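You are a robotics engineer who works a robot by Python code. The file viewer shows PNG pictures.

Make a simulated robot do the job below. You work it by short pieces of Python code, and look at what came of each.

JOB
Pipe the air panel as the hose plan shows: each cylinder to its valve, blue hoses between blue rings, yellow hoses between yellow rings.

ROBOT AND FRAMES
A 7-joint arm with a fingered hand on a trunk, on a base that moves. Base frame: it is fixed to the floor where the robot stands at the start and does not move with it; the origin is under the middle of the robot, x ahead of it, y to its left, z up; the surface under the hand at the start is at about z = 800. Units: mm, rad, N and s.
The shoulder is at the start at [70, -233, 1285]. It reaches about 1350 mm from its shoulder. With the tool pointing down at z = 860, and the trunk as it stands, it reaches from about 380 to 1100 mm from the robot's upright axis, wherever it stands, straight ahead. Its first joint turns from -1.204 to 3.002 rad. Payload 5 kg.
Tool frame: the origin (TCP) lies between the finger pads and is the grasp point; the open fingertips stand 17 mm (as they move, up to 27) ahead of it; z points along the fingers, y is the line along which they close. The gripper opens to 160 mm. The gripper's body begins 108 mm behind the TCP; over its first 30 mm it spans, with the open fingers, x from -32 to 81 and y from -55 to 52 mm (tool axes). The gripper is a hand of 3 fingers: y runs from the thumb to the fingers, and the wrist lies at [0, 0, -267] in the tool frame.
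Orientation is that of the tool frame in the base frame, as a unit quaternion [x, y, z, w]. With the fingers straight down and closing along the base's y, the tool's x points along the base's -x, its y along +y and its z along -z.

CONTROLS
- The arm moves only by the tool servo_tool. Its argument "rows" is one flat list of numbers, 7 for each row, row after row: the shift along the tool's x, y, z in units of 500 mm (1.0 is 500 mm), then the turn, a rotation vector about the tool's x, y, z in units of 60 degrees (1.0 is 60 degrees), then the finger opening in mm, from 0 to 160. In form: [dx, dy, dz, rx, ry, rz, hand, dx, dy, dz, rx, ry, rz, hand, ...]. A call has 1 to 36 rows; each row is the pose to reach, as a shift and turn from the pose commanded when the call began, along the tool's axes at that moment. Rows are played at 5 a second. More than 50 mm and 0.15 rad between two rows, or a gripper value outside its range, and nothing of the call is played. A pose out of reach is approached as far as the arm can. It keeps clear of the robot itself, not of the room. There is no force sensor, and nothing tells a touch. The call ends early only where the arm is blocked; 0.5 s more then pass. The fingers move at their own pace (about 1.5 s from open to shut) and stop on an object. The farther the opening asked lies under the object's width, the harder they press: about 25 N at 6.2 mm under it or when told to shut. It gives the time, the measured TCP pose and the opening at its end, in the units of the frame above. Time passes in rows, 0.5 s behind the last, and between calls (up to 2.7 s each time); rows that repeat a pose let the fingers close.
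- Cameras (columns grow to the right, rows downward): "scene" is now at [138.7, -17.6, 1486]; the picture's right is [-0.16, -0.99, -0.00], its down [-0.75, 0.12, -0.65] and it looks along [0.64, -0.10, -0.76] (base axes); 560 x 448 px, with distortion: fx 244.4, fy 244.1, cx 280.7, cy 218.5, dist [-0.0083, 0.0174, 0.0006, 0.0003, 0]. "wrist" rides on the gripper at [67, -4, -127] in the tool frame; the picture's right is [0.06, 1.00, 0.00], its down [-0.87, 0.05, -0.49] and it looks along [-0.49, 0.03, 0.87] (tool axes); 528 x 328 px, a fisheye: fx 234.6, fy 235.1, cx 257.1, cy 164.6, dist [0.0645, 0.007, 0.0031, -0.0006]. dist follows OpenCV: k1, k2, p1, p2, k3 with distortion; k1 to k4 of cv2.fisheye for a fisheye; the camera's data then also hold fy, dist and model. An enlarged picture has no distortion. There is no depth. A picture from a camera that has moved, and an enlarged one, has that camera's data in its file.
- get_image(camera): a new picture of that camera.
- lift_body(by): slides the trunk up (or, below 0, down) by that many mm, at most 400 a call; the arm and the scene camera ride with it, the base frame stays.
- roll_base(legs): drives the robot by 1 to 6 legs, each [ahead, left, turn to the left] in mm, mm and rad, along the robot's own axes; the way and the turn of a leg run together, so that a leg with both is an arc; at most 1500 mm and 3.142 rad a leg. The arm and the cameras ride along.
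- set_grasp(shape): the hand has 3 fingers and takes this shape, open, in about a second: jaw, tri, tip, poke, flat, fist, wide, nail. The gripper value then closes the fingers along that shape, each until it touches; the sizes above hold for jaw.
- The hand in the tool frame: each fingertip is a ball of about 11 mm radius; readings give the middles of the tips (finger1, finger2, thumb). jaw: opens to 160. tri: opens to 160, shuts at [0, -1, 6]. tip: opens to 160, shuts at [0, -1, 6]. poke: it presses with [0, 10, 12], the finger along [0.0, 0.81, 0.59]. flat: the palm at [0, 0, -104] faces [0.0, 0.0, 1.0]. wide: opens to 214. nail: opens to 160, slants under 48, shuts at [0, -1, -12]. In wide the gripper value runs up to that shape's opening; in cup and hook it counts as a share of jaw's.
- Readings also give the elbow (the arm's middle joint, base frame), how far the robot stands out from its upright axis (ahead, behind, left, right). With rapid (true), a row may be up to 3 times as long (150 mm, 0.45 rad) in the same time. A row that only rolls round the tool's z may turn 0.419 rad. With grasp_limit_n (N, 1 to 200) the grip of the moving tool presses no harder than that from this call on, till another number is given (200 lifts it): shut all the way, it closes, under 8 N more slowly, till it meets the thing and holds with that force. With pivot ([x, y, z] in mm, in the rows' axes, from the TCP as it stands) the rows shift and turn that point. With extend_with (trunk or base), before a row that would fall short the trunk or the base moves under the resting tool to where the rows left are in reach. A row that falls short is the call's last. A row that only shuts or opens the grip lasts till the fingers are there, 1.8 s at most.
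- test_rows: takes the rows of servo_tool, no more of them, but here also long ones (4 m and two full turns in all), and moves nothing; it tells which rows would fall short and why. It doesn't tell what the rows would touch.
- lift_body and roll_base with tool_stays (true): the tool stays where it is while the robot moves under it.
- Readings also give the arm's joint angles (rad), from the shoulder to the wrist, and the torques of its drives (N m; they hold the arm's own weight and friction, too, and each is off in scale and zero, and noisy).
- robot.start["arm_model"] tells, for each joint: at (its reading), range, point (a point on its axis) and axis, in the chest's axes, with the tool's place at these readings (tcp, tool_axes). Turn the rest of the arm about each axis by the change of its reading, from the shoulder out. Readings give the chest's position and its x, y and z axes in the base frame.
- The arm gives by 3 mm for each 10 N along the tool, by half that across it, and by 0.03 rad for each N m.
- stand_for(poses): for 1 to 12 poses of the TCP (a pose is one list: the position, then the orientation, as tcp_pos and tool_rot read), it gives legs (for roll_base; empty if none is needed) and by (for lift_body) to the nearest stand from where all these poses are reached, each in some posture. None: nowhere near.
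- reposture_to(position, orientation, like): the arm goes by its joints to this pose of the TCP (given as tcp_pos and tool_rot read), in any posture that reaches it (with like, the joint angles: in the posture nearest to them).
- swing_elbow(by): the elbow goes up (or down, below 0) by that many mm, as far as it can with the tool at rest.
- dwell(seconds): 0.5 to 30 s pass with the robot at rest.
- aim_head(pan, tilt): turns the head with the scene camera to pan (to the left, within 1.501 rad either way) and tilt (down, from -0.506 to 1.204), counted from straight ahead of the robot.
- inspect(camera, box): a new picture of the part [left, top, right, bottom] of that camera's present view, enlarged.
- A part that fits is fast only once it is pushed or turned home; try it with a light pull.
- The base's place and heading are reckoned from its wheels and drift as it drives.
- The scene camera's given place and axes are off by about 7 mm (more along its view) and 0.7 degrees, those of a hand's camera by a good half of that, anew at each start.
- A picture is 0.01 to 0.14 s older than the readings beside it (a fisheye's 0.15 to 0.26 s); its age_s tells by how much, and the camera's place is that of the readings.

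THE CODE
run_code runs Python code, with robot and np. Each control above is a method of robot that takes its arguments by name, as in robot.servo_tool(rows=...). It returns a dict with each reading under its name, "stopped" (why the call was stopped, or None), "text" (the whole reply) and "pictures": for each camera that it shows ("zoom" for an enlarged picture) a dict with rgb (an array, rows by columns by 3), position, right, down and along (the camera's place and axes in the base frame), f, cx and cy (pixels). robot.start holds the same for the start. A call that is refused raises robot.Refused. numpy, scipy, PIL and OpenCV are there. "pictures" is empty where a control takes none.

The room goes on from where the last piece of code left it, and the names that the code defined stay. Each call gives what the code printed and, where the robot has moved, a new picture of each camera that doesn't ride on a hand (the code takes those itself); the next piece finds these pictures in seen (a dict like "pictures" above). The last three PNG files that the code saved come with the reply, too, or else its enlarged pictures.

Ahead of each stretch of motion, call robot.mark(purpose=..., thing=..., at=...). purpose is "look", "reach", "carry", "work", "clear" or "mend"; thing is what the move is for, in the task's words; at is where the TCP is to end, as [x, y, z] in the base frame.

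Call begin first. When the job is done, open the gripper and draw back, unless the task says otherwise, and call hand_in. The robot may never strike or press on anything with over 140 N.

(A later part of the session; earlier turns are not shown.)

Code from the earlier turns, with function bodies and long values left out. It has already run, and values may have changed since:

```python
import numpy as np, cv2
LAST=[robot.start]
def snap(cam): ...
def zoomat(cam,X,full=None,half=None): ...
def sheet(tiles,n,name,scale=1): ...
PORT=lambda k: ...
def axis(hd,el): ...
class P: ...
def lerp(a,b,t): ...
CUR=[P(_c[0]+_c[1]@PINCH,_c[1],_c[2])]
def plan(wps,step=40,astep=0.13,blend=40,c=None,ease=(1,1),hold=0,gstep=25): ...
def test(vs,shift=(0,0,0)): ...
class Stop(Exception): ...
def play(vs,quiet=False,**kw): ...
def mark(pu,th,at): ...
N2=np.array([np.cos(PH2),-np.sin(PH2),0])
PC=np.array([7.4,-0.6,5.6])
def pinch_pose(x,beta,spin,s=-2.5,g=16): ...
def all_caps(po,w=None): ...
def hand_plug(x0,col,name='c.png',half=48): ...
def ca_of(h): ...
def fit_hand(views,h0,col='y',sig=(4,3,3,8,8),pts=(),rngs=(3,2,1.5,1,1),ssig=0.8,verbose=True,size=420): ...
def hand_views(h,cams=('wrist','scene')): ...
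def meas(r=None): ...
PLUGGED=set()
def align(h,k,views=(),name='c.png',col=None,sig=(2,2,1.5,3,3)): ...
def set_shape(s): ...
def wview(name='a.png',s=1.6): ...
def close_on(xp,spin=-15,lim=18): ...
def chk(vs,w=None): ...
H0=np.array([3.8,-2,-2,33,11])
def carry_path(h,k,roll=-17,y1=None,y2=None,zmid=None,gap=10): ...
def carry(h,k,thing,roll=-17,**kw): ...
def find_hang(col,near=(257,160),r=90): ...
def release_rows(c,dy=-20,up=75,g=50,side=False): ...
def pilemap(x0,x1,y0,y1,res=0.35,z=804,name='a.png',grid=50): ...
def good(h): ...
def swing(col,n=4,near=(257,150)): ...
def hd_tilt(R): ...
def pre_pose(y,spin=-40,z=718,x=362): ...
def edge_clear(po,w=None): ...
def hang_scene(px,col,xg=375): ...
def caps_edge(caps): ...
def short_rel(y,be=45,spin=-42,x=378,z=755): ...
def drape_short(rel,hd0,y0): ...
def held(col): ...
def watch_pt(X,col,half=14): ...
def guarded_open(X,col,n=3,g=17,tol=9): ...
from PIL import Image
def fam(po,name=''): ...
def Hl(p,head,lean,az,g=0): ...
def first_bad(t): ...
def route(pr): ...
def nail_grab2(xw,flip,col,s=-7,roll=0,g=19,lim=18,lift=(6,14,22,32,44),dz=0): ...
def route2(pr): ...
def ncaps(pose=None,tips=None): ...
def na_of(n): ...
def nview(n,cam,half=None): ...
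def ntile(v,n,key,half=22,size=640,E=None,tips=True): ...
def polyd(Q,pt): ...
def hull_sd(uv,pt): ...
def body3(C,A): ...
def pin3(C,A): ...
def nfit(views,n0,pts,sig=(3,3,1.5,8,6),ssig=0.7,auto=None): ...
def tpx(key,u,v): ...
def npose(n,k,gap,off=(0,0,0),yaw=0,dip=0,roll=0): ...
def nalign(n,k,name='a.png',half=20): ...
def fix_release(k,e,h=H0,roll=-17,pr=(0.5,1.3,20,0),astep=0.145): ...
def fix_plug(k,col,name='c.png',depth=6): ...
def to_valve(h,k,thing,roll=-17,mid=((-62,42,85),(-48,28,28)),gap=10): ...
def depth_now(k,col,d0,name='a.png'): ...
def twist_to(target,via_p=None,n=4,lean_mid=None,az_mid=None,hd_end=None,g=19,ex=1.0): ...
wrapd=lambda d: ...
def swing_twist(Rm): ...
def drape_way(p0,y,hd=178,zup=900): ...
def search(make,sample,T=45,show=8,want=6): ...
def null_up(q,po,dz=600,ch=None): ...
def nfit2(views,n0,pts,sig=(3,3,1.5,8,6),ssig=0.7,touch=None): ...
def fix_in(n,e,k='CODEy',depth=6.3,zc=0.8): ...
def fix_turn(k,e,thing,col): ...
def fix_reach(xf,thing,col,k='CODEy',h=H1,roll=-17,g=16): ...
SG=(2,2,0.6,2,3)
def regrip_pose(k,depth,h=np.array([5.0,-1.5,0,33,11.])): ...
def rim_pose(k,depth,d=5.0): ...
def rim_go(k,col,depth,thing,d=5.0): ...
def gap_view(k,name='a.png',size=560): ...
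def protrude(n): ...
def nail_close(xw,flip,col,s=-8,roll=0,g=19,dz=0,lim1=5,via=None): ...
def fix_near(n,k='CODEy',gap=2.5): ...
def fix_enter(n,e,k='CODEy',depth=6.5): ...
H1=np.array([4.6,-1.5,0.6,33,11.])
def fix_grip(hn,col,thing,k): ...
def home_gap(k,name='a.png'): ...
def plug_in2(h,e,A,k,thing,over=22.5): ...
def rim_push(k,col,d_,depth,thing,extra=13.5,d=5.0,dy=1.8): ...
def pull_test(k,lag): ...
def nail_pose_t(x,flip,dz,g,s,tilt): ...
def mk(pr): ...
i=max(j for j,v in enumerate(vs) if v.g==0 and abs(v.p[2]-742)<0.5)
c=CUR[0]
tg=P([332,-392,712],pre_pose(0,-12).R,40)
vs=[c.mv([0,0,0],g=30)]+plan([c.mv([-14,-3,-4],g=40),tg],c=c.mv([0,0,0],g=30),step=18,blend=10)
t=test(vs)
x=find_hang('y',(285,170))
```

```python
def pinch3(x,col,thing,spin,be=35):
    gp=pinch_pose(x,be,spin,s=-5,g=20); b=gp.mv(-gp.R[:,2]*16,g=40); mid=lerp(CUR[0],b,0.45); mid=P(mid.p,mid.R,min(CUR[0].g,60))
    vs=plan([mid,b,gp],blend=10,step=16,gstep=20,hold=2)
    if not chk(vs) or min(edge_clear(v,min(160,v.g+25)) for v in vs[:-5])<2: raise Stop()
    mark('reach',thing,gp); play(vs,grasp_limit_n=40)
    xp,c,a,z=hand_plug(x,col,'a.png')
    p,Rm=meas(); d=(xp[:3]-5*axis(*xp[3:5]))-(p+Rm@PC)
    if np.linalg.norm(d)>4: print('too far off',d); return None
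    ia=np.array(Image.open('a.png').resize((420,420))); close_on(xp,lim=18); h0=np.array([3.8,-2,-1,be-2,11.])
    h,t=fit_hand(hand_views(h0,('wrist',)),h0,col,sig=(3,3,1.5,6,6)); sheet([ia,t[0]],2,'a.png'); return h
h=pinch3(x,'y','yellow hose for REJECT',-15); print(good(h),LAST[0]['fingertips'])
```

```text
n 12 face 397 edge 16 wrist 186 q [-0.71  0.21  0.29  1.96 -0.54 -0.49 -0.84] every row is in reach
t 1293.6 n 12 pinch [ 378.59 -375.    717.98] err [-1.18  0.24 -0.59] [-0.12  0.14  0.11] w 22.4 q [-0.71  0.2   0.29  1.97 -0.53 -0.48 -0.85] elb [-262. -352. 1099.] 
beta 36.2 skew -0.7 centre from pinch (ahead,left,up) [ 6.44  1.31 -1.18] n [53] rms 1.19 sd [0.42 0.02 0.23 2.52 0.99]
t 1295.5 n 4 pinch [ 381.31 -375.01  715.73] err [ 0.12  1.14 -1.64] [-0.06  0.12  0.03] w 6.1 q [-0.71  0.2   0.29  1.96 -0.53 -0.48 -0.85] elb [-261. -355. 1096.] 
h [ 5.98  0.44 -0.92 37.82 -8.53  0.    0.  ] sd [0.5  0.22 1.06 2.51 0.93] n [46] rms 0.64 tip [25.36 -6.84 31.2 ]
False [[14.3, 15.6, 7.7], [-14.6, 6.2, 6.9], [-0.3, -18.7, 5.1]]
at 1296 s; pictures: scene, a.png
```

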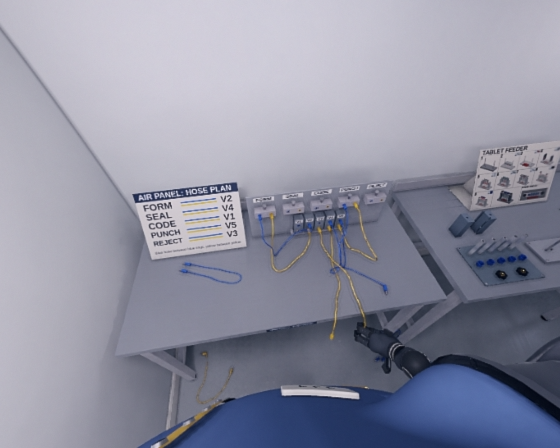

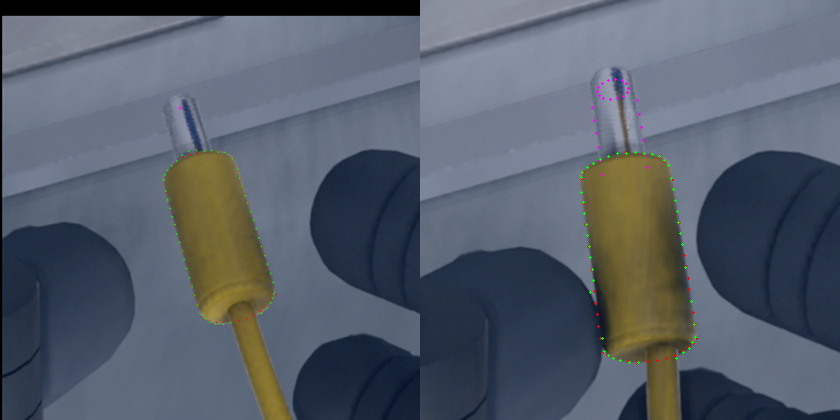

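```python
import inspect
print(H0,H1,SG)
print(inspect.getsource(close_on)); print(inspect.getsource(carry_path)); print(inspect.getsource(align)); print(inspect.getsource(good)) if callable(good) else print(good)
h,t=fit_hand(hand_views(H0,('wrist',)),H0,'y',sig=(3,3,1.5,6,6))
w=robot.get_image(camera='wrist'); 
print({k:v for k,v in w.items() if k not in('pictures','text')})
s=robot.get_image(camera='scene')
sheet([t[0]],1,'a.png')
Image.fromarray(w['pictures']['wrist']['rgb']).resize((1056,656)).save('b.png')
Image.fromarray(s['pictures']['scene']['rgb']).resize((1120,896)).save('c.png')
```

```text
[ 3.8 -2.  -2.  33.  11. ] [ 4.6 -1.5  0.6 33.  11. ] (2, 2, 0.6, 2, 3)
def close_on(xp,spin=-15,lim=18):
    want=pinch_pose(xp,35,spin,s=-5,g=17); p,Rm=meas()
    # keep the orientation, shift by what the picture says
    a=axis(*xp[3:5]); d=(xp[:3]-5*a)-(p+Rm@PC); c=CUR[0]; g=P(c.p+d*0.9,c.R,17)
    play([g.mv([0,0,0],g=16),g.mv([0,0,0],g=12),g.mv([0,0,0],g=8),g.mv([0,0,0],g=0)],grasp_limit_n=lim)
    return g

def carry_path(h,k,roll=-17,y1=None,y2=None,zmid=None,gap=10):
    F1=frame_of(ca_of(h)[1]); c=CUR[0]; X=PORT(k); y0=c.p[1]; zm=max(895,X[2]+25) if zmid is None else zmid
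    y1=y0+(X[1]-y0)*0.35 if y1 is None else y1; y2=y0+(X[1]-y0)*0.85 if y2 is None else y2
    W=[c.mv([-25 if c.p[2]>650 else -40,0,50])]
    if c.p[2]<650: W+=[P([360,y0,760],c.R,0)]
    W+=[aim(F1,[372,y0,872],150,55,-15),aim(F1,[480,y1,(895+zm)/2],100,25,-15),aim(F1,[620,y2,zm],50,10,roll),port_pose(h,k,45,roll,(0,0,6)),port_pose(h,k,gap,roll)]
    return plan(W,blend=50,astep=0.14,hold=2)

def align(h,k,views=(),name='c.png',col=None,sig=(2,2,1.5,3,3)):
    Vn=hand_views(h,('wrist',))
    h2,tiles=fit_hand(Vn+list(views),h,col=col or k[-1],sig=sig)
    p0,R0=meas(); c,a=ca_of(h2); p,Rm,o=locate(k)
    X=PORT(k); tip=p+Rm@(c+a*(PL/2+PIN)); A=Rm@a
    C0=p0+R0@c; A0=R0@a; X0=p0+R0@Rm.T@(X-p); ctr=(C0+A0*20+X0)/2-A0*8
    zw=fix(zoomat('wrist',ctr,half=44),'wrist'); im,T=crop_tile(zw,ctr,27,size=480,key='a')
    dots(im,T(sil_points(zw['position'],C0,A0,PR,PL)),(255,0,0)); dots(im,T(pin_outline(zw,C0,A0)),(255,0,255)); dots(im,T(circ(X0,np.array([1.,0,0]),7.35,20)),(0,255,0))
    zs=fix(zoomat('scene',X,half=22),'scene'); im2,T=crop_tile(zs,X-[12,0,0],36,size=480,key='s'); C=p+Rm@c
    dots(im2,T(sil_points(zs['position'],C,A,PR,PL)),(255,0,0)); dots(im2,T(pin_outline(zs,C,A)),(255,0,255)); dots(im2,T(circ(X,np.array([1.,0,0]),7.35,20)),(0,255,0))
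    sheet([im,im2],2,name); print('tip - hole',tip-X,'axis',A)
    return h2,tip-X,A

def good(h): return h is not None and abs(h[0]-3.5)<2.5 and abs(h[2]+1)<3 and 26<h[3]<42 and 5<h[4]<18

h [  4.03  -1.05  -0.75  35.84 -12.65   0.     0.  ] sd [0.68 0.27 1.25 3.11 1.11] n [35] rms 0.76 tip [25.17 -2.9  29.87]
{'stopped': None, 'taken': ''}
at 1296 s; pictures: a.png, b.png, c.png
```

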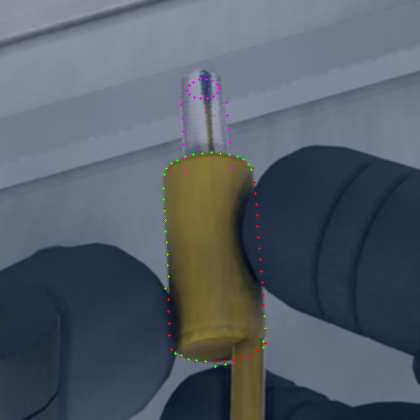

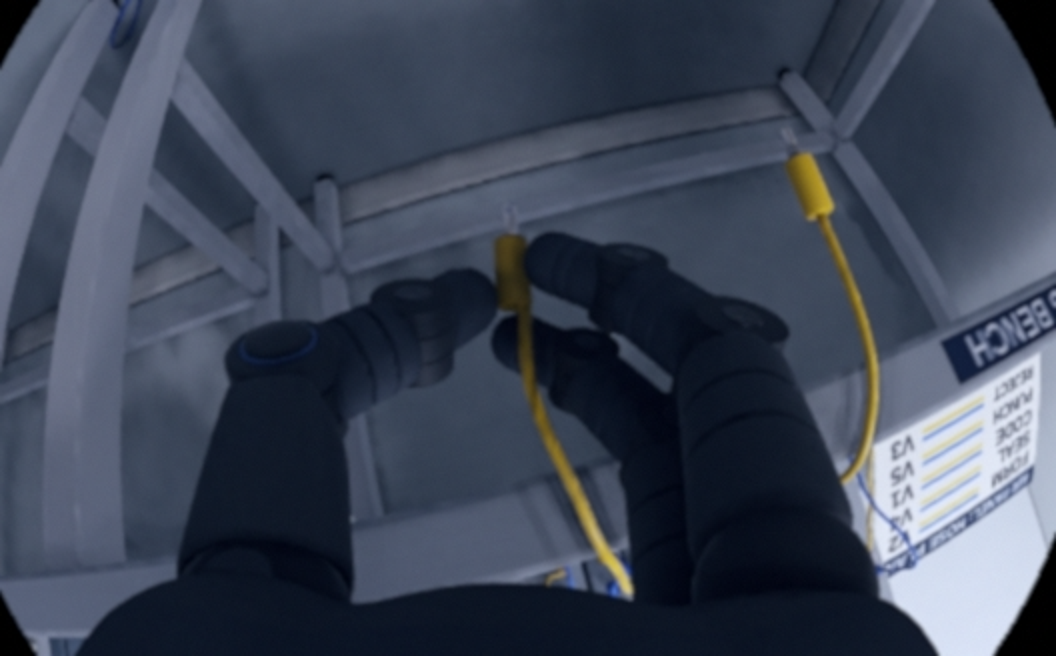

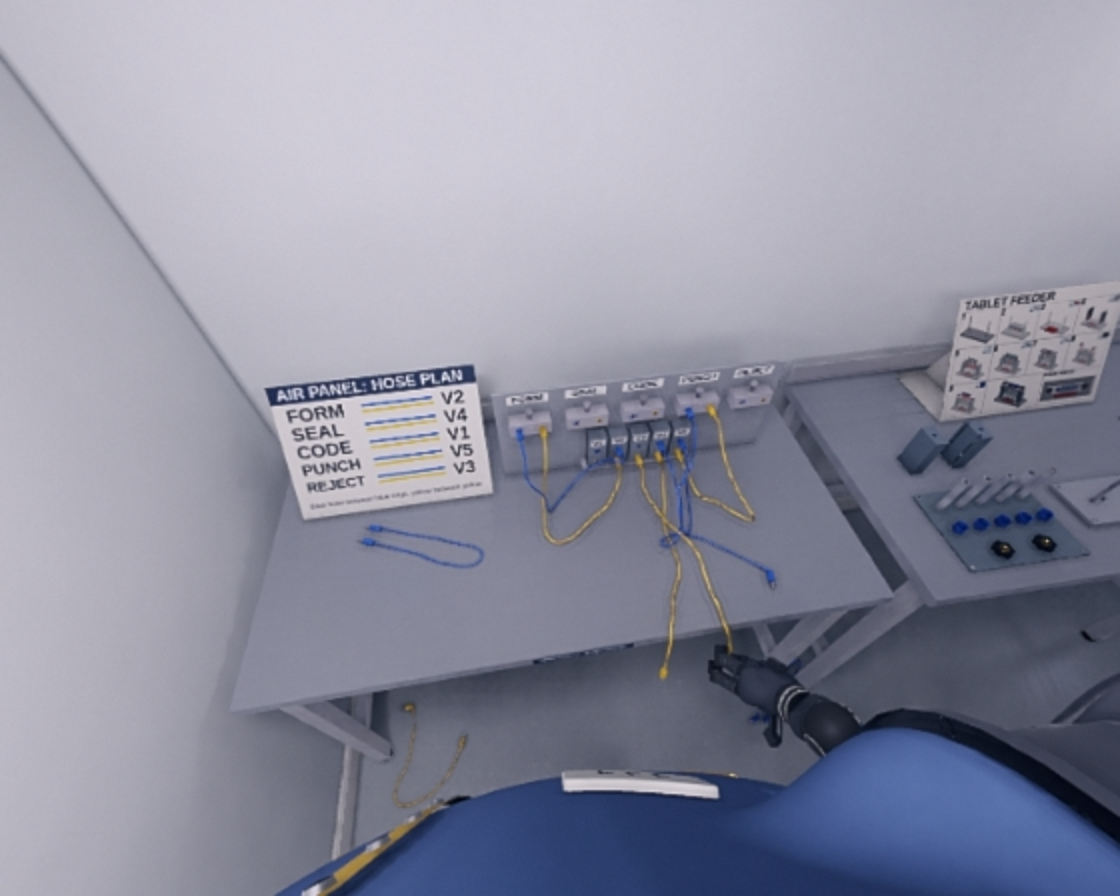

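```python
print({k:v for k,v in LAST[0].items() if k not in('pictures','text')})
print(PC)
z=robot.inspect(camera='wrist',box=[215,90,305,180])['pictures']['zoom']
Image.fromarray(z['rgb']).resize((z['rgb'].shape[1]*2,z['rgb'].shape[0]*2)).save('a.png')
p,Rm=meas(); zs=zoomat('scene',p,half=30); Image.fromarray(zs['rgb']).save('b.png')
```

```text
{'stopped': None, 't': 1295.5, 'tcp_pos': [379.1, -375.6, 714.6], 'tool_rot': [0.116, 0.932, 0.12, 0.322], 'gripper_width': 6.1, 'shape': 'jaw', 'fingertips': [[14.3, 15.6, 7.7], [-14.6, 6.2, 6.9], [-0.3, -18.7, 5.1]], 'joint angles': [-0.712, 0.197, 0.29, 1.963, -0.532, -0.482, -0.853], 'joint torques': [-18.73, 2.2, 8.49, 13.26, -0.11, 1.31, -0.19], 'elbow': [-260.8, -354.9, 1095.8], "joints allow a turn about the tool's z of": [1.571, -2.618], 'trunk travel left (down, up)': [-929.0, 11.0], 'robot x, y, heading': [-2.1, -0.1, 0.003], 'stands out': [413.0, 345.0, 280.0, 516.0], 'chest position': [-0.7, -5.1, 1537.1], 'chest axes': [[1.0, 0.0, 0.0004], [0.0, 1.0, 0.0037], [-0.0004, -0.0037, 1.0]], 'head pan, tilt': [-0.155, 0.857]}
[ 7.4 -0.6  5.6]
at 1296 s; pictures: a.png, b.png
```

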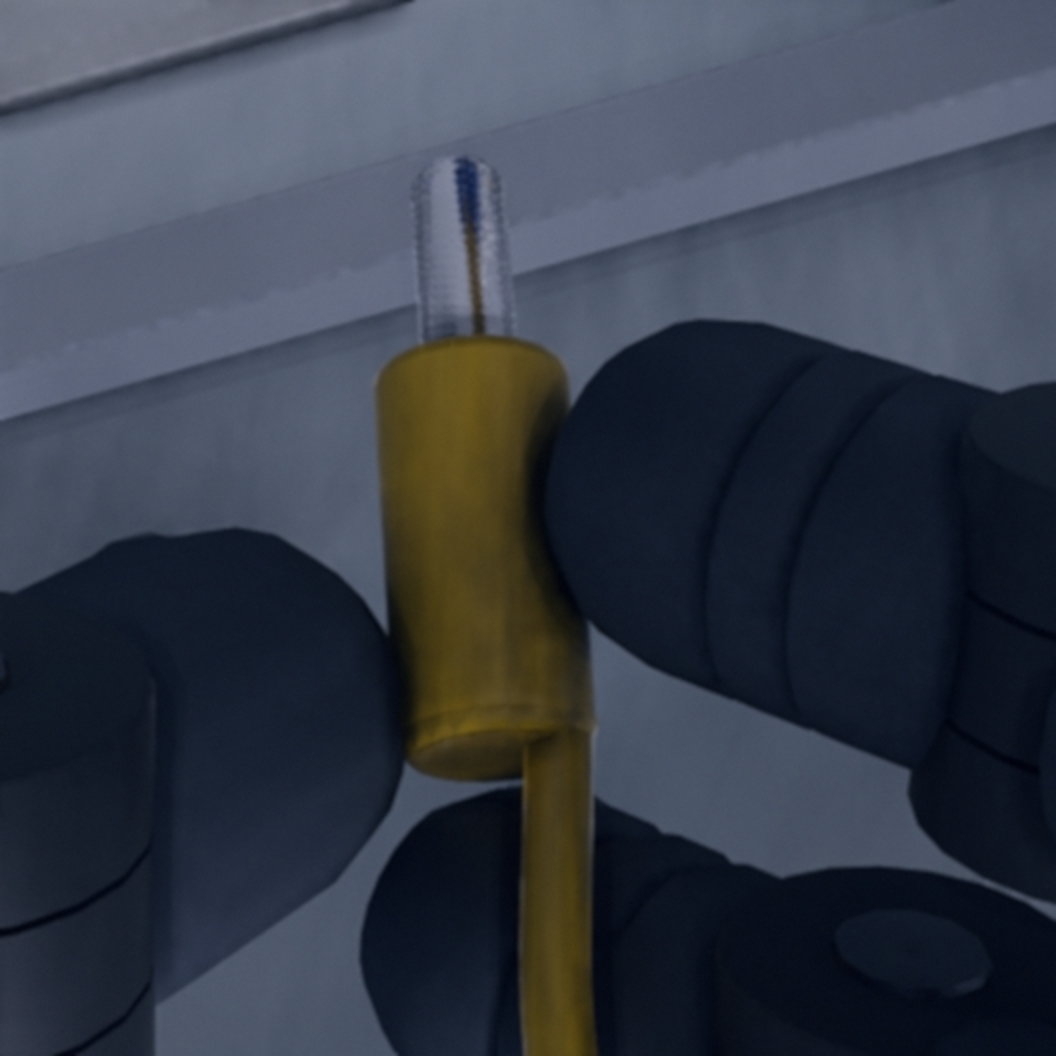

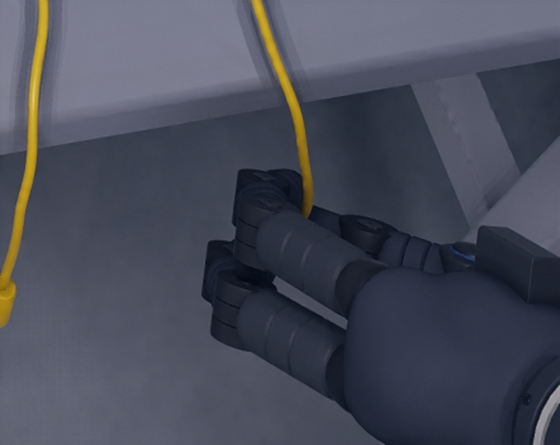

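```python
c,a=ca_of(h); print(c,a, ca_of(H0))
for nm,t_ in zip(('f1','f2','th'),LAST[0]['fingertips']):
    d=np.array(t_)-c; s=d@a; r=d-s*a; print(nm,'along',s,'radial',np.linalg.norm(r),r/np.linalg.norm(r))
print(robot.test_rows(rows=[0,0,0,0,0,0,0]))
print(N2)
p,Rm=meas(); print(Rm@a, p+Rm@c)
```

```text
[ 9.44 -0.55  9.31] [ 0.61 -0.09  0.79] (array([8.73, 0.95, 9.88]), array([ 0.37, -0.43,  0.82]))
f1 along 0.20746634802157618 radial 16.938156616691238 [ 0.28  0.95 -0.1 ]
f2 along -17.061199470057694 radial 18.38491606519073 [-0.75  0.28  0.6 ]
th along -7.573931904169952 radial 19.613582745408625 [-0.26 -0.96  0.09]
{'stopped': None, 'text': 'every row is in reach\nfingertips at the last pose, as now bent (base frame): [[374.0, -360.0, 706.0], [394.0, -379.0, 721.0], [380.0, -387.0, 710.0]]', 'every row is in reach': '', 'fingertips at the last pose, as now bent (base frame)': [[374.0, -360.0, 706.0], [394.0, -379.0, 721.0], [380.0, -387.0, 710.0]], 'pictures': {}}
[ 0.87 -0.49  0.  ]
[ 0.02  0.21 -0.98] [ 379.84 -371.36  703.04]
at 1296 s; pictures: scene
```

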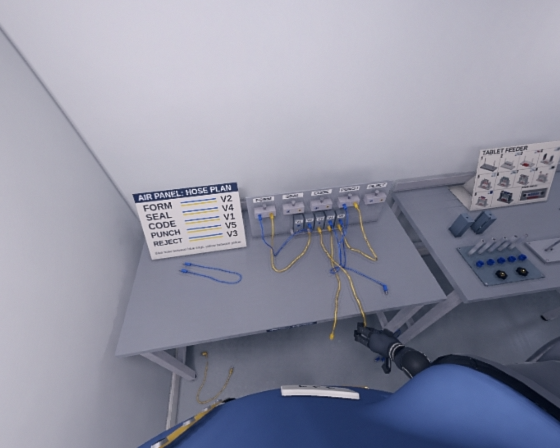

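```python
mark('reach','yellow hose plug for REJECT',CUR[0])
r=play([CUR[0].mv([0,0,0],g=0)],grasp_limit_n=25); print(r['fingertips'],r['gripper_width'])
h,t=fit_hand(hand_views(h,('wrist',)),h,'y',sig=(3,3,1.5,6,15))
c,a=ca_of(h)
for nm,t_ in zip(('f1','f2','th'),LAST[0]['fingertips']):
    d=np.array(t_)-c; s=d@a; r_=d-s*a; print(nm,'along',s,'radial',np.linalg.norm(r_))
sheet([t[0]],1,'a.png')
```

```text
t 1296.6 n 1 pinch [ 381.3  -375.01  715.7 ] err [ 0.11  1.15 -1.67] [-0.06  0.13  0.04] w 2.1 q [-0.71  0.2   0.29  1.96 -0.53 -0.48 -0.85] elb [-261. -355. 1096.] 
[[15.0, 12.4, 5.7], [-15.1, -0.8, 3.3], [-0.3, -10.1, 2.2]] 2.1
h [ 2.45 -1.63 -0.82 34.12  2.75 -0.   -0.  ] sd [0.79 0.31 1.27 2.7  1.38] n [23] rms 0.44 tip [20.87 -7.78 29.59]
f1 along -2.887801246587894 radial 13.334068901085946
f2 along -14.645949056125474 radial 19.536952565169926
th along -5.733539316527173 radial 14.023642466081263
at 1297 s; pictures: scene, a.png
```

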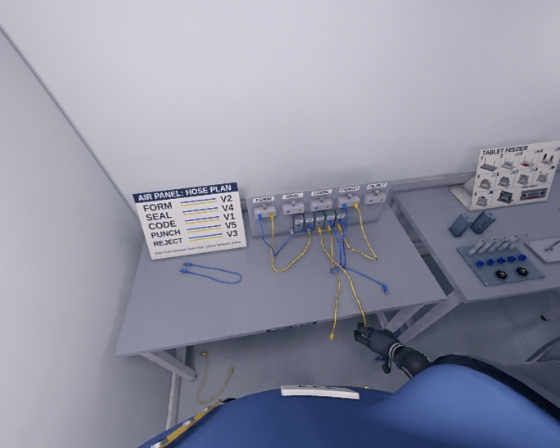

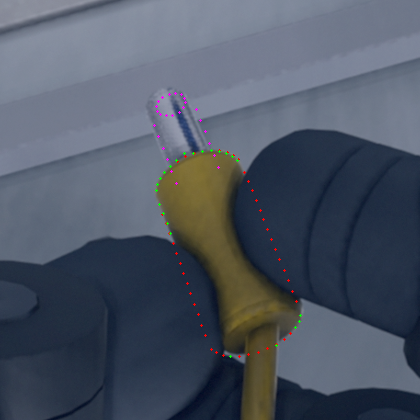

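```python
h,t=fit_hand(hand_views(h,('wrist',)),h,'y',sig=(3,3,1.5,6,15))
print(good(h), PORT('REJECTy'))
zs=zoomat('scene',np.array([620,-440,850.]),half=75); Image.fromarray(zs['rgb']).resize((1120,896)).save('b.png')
sheet([t[0]],1,'a.png')
```

```text
h [ 2.34 -1.69 -0.71 33.81  2.93  0.    0.  ] sd [0.78 0.3  1.25 2.53 1.11] n [25] rms 0.35 tip [20.77 -7.75 29.51]
False [ 804.55 -561.96  986.84]
at 1297 s; pictures: b.png, a.png
```

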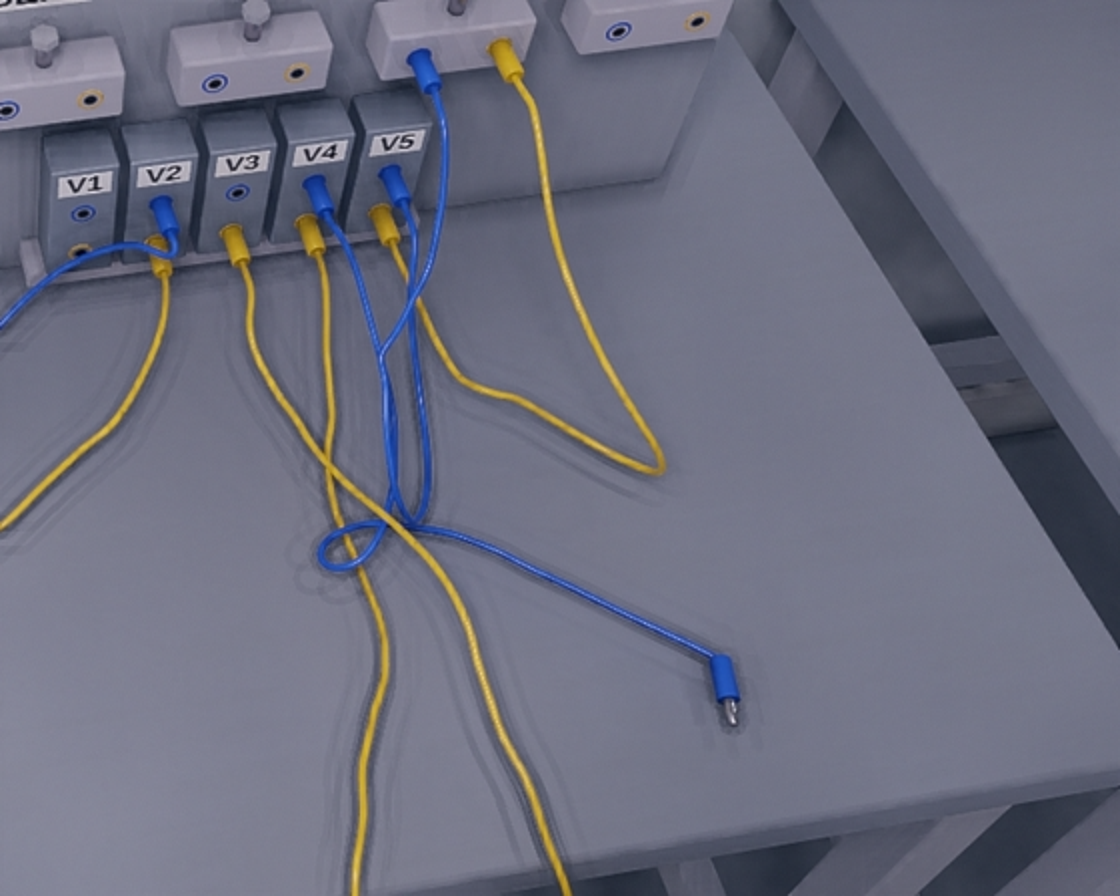

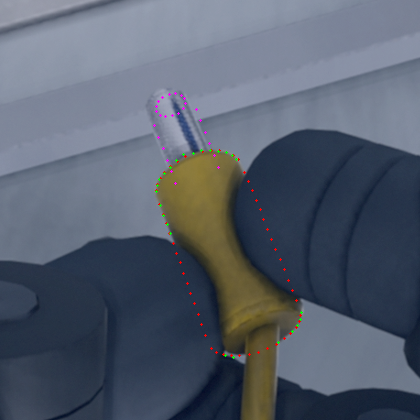

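```python
thing='yellow hose V3-REJECT'; k='REJECTy'
vs=carry_path(h,k,-17,y1=-450,y2=-560,zmid=1005); end=vs[-1]
print(chk(vs,5)); print('after:',test(vs[::2]+[end.mv([32,0,0])]+release_rows(end.mv([25,0,0])))[:300])
for v in vs[::3]: print(v.p, np.linalg.norm(v.p-[782,-298,849]).round(), v.R[:,2])
Image.fromarray(snap('scene')['rgb']).save('a.png')
```

```text
n 32 face 27 edge 17 wrist 197 q [ 0.19 -0.2   0.85  1.9  -0.59 -0.95  1.66] every row is in reach
True
after: every row is in reach
[ 374.07 -376.15  731.63] 432.0 [ 0.63  0.15 -0.76]
[ 361.47 -376.15  802.28] 430.0 [ 0.46  0.12 -0.88]
[ 368.78 -376.15  850.65] 421.0 [ 0.18  0.15 -0.97]
[ 398.06 -393.98  890.82] 398.0 [ 0.03  0.28 -0.96]
[ 442.85 -424.6   923.17] 370.0 [ 0.04  0.44 -0.9 ]
[ 492.47 -459.94  954.47] 348.0 [ 0.14  0.56 -0.82]
[ 557.19 -510.65  980.33] 336.0 [ 0.4   0.55 -0.74]
[ 620.46 -555.65 1002.03] 340.0 [ 0.63  0.41 -0.65]
[ 670.4  -558.71  997.46] 320.0 [ 0.8   0.14 -0.59]
[ 722.02 -557.49  989.65] 301.0 [ 0.83 -0.17 -0.53]
[ 758.07 -557.36  983.58] 293.0 [ 0.83 -0.2  -0.52]
at 1297 s; pictures: scene, a.png
```

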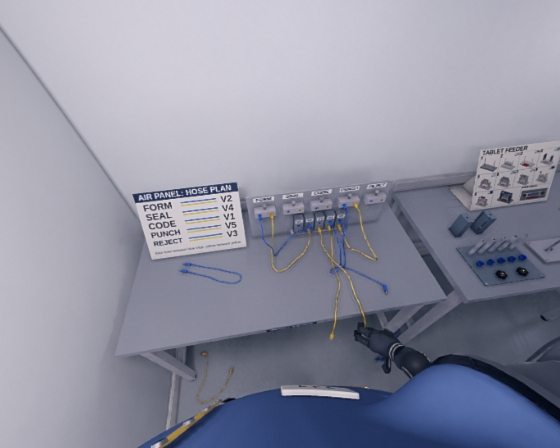

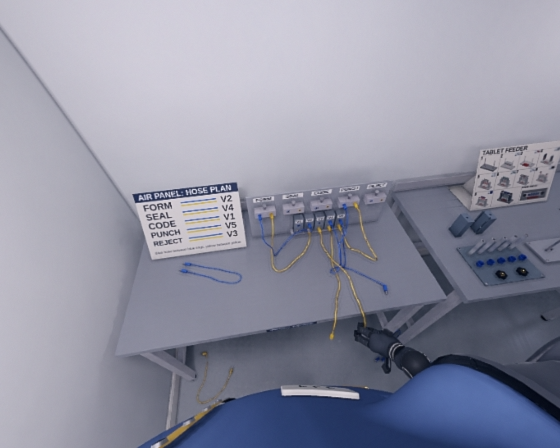

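```python
h,e,A=carry(h,k,thing,roll=-17,y1=-450,y2=-560,zmid=1005)
zs=zoomat('scene',np.array([650,-440,880.]),half=75); Image.fromarray(zs['rgb']).resize((1120,896)).save('b.png')
```

```text
after: every row is in reach
n 32 face 27 edge 17 wrist 197 q [ 0.19 -0.2   0.85  1.9  -0.59 -0.95  1.66] every row is in reach
t 1304.4 n 32 pinch [ 755.25 -558.58  982.64] err [-2.83 -1.22 -0.94] [0.   0.16 0.14] w 1.4 q [-0.17  0.48  0.21  1.93 -0.25 -0.79  2.39] elb [  17. -498. 1044.] 
wrist clearance 244
h [ 2.5  -1.74 -1.91 32.32  6.51 -0.   -0.  ] sd [0.85 0.34 1.34 2.38 1.35] n [24] rms 0.43 tip [18.59 -8.31 30.56]
rings ['REJECTy', 'REJECTb', 'CODEy', 'V1b'] hand shift [ 2.16 -1.4  -1.37] turn [ 0.01  0.02 -0.04] rms 0.58
tip - hole [-10.62  -1.63  -4.73] axis [ 1.    0.05 -0.05]
at 1304 s; pictures: scene, a.png, b.png
```

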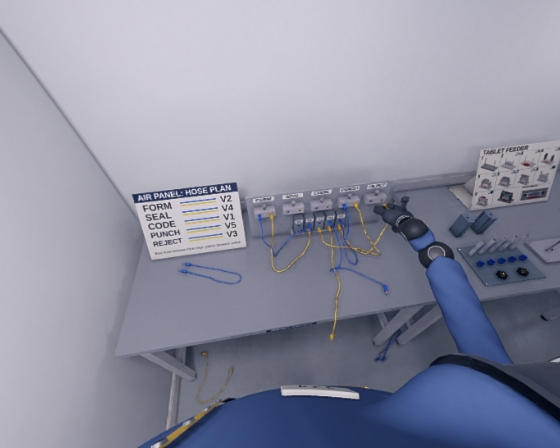

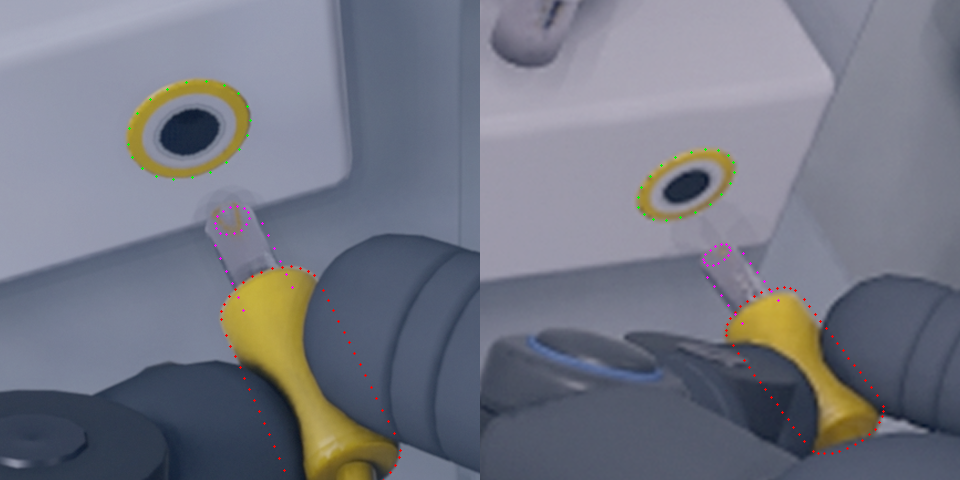

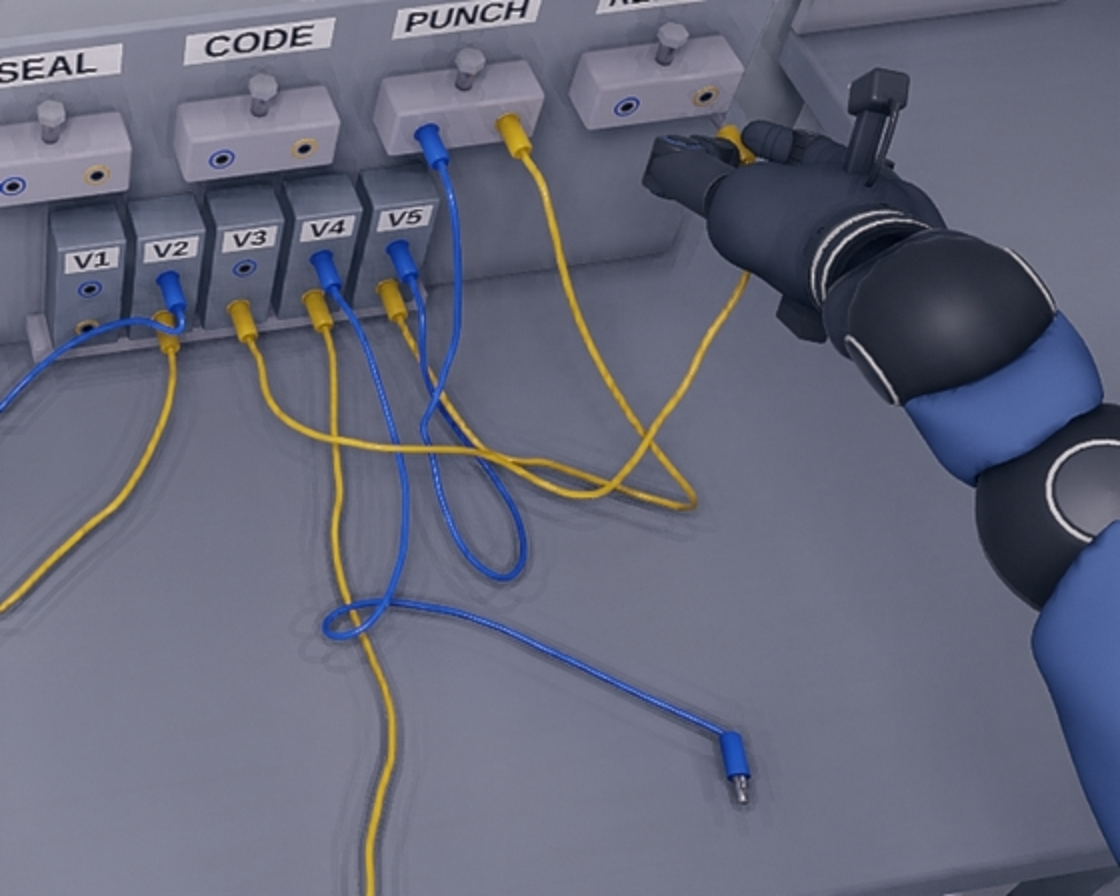

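```python
h,e,gp_=plug_in2(h,e,A,k,thing); print(gp_)
```

```text
h [ 2.82 -1.98 -2.09 31.92  8.39 -0.   -0.  ] sd [0.41 0.21 0.57 1.29 0.91] n [27] rms 0.76 tip [18.1  -8.74 30.94]
rings ['REJECTb', 'CODEy', 'V1b'] hand shift [ 1.47 -1.88 -0.34] turn [ 0.05  0.05 -0.02] rms 0.54
tip - hole [-1.78  1.34 -0.28] axis [ 1.    0.04 -0.03]
h [ 2.77 -1.96 -2.12 32.05  8.23 -0.   -0.  ] sd [0.43 0.26 0.55 1.34 1.34] n [25] rms 0.58 tip [18.13 -8.7  30.88]
rings ['REJECTb', 'CODEy', 'V3b', 'V1b'] hand shift [-0.14 -0.74 -0.73] turn [ 0.05  0.05 -0.09] rms 0.47
tip - hole [-1.88  0.64  0.59] axis [ 1.    0.04 -0.03]
entered: moved [ 7.1  -0.29 -1.74] of 7.4
h [ 2.18 -1.76 -2.08 32.4   6.89  0.   -0.  ] sd [0.42 0.21 0.55 1.31 1.05] n [22] rms 0.57 tip [18.26 -8.3  30.35]
rings ['REJECTb', 'V1b'] hand shift [-1.46 -1.25  0.21] turn [0.03 0.05 0.01] rms 0.69
tip - hole [ 3.38 -0.43  0.15] axis [ 1.    0.02 -0.01]
pushed: moved [10.76  0.59  4.42] lag 8.4 w 2.4
grey [3.1, 4.8, 7.5] lag [ 8.99 -0.56 -2.06]
4.8
at 1309 s; pictures: scene, c.png, b.png, a.png
```

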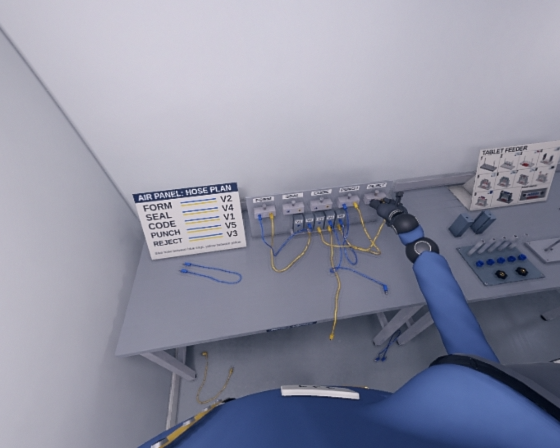

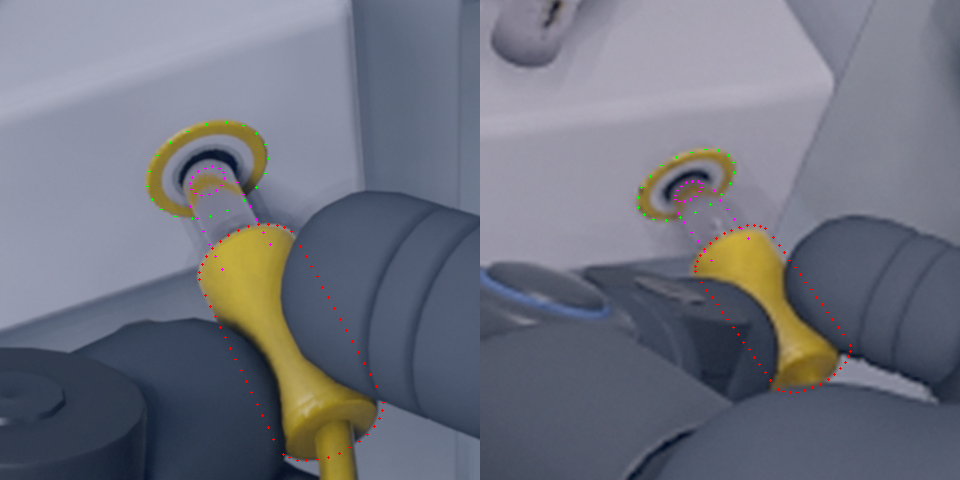

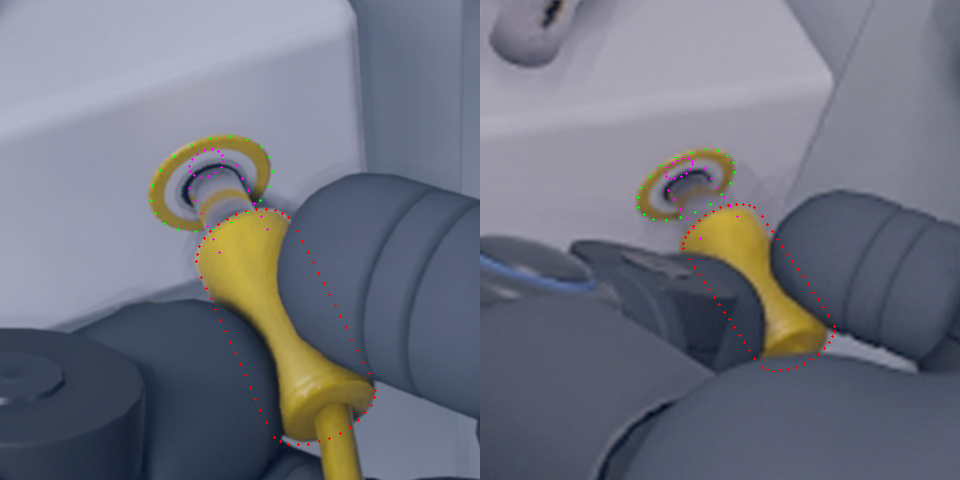

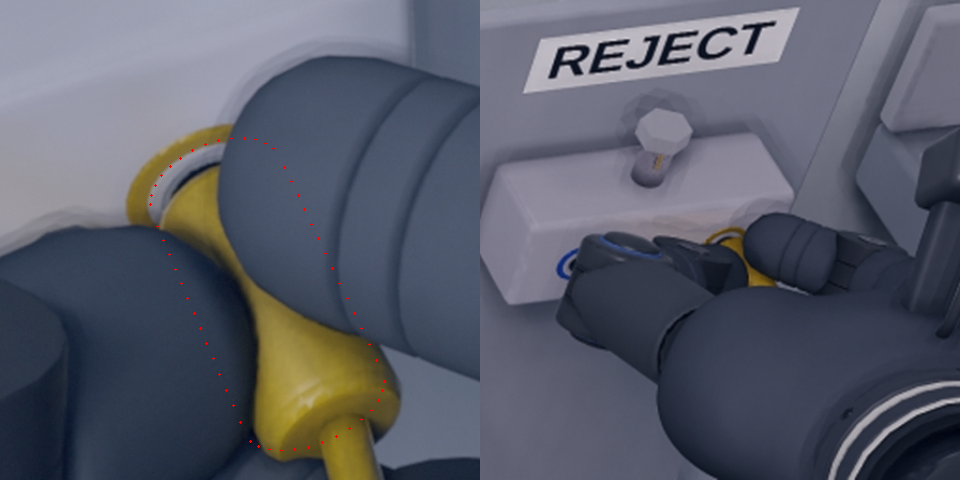

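```python
mark('work',thing,CUR[0].mv([-24,0,0]))
d_,v=rim_go(k,'y',11.0,thing); print(d_)
```

```text
rings ['REJECTb', 'V1b'] hand shift [-0.05 -0.8   0.15] turn [-0.    0.02  0.04] rms 0.53
depth, heading, elevation, shift [11.13 -0.18 -1.55  0.   -0.16  0.08] n 47 rms 0.52
pinch - rear face [-5.46 -0.69 -0.56]
[-5.46 -0.69 -0.56]
at 1311 s; pictures: scene, a.png
```

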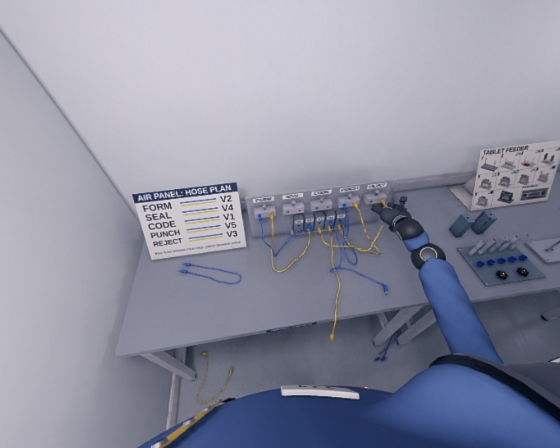

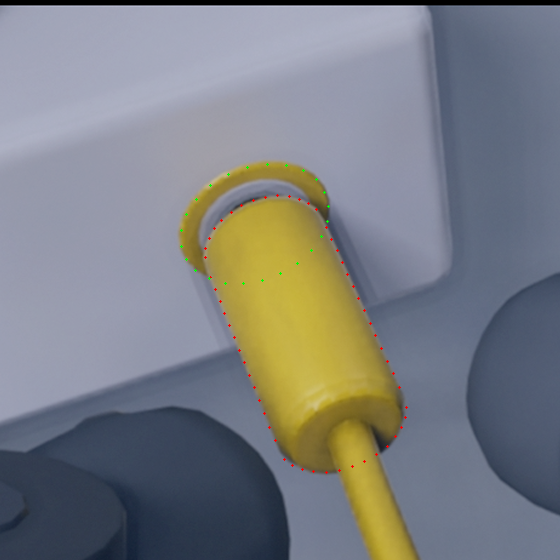

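```python
g_=rim_push(k,'y',d_,v[0],thing); print(g_)
```

```text
0.0 [[14.9, 10.8, 5.4], [-15.4, 4.6, 5.9], [0.2, -5.7, 1.4]]
grey [0.0, 0.0, 0.0] lag [12.26  0.17  0.3 ]
0.0
at 1314 s; pictures: scene, a.png
```

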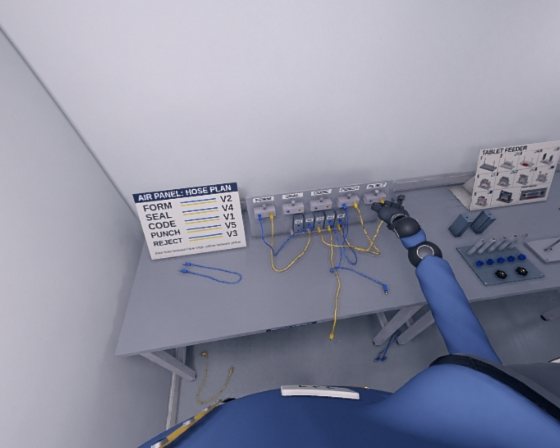

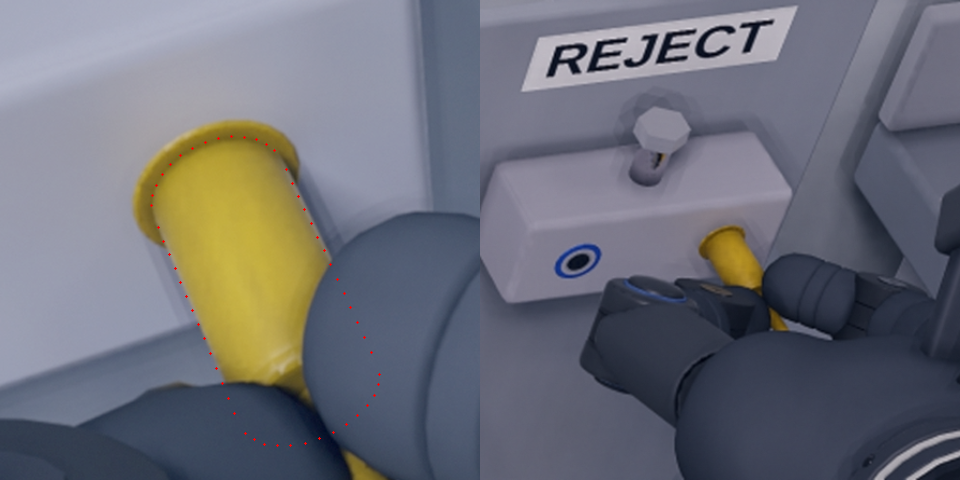

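```python
PLUGGED.add('REJECTy')
zs=zoomat('scene',np.array([700,230,805.]),half=45); Image.fromarray(zs['rgb']).resize((1120,896)).save('b.png')
```

```text
at 1314 s; pictures: b.png
```

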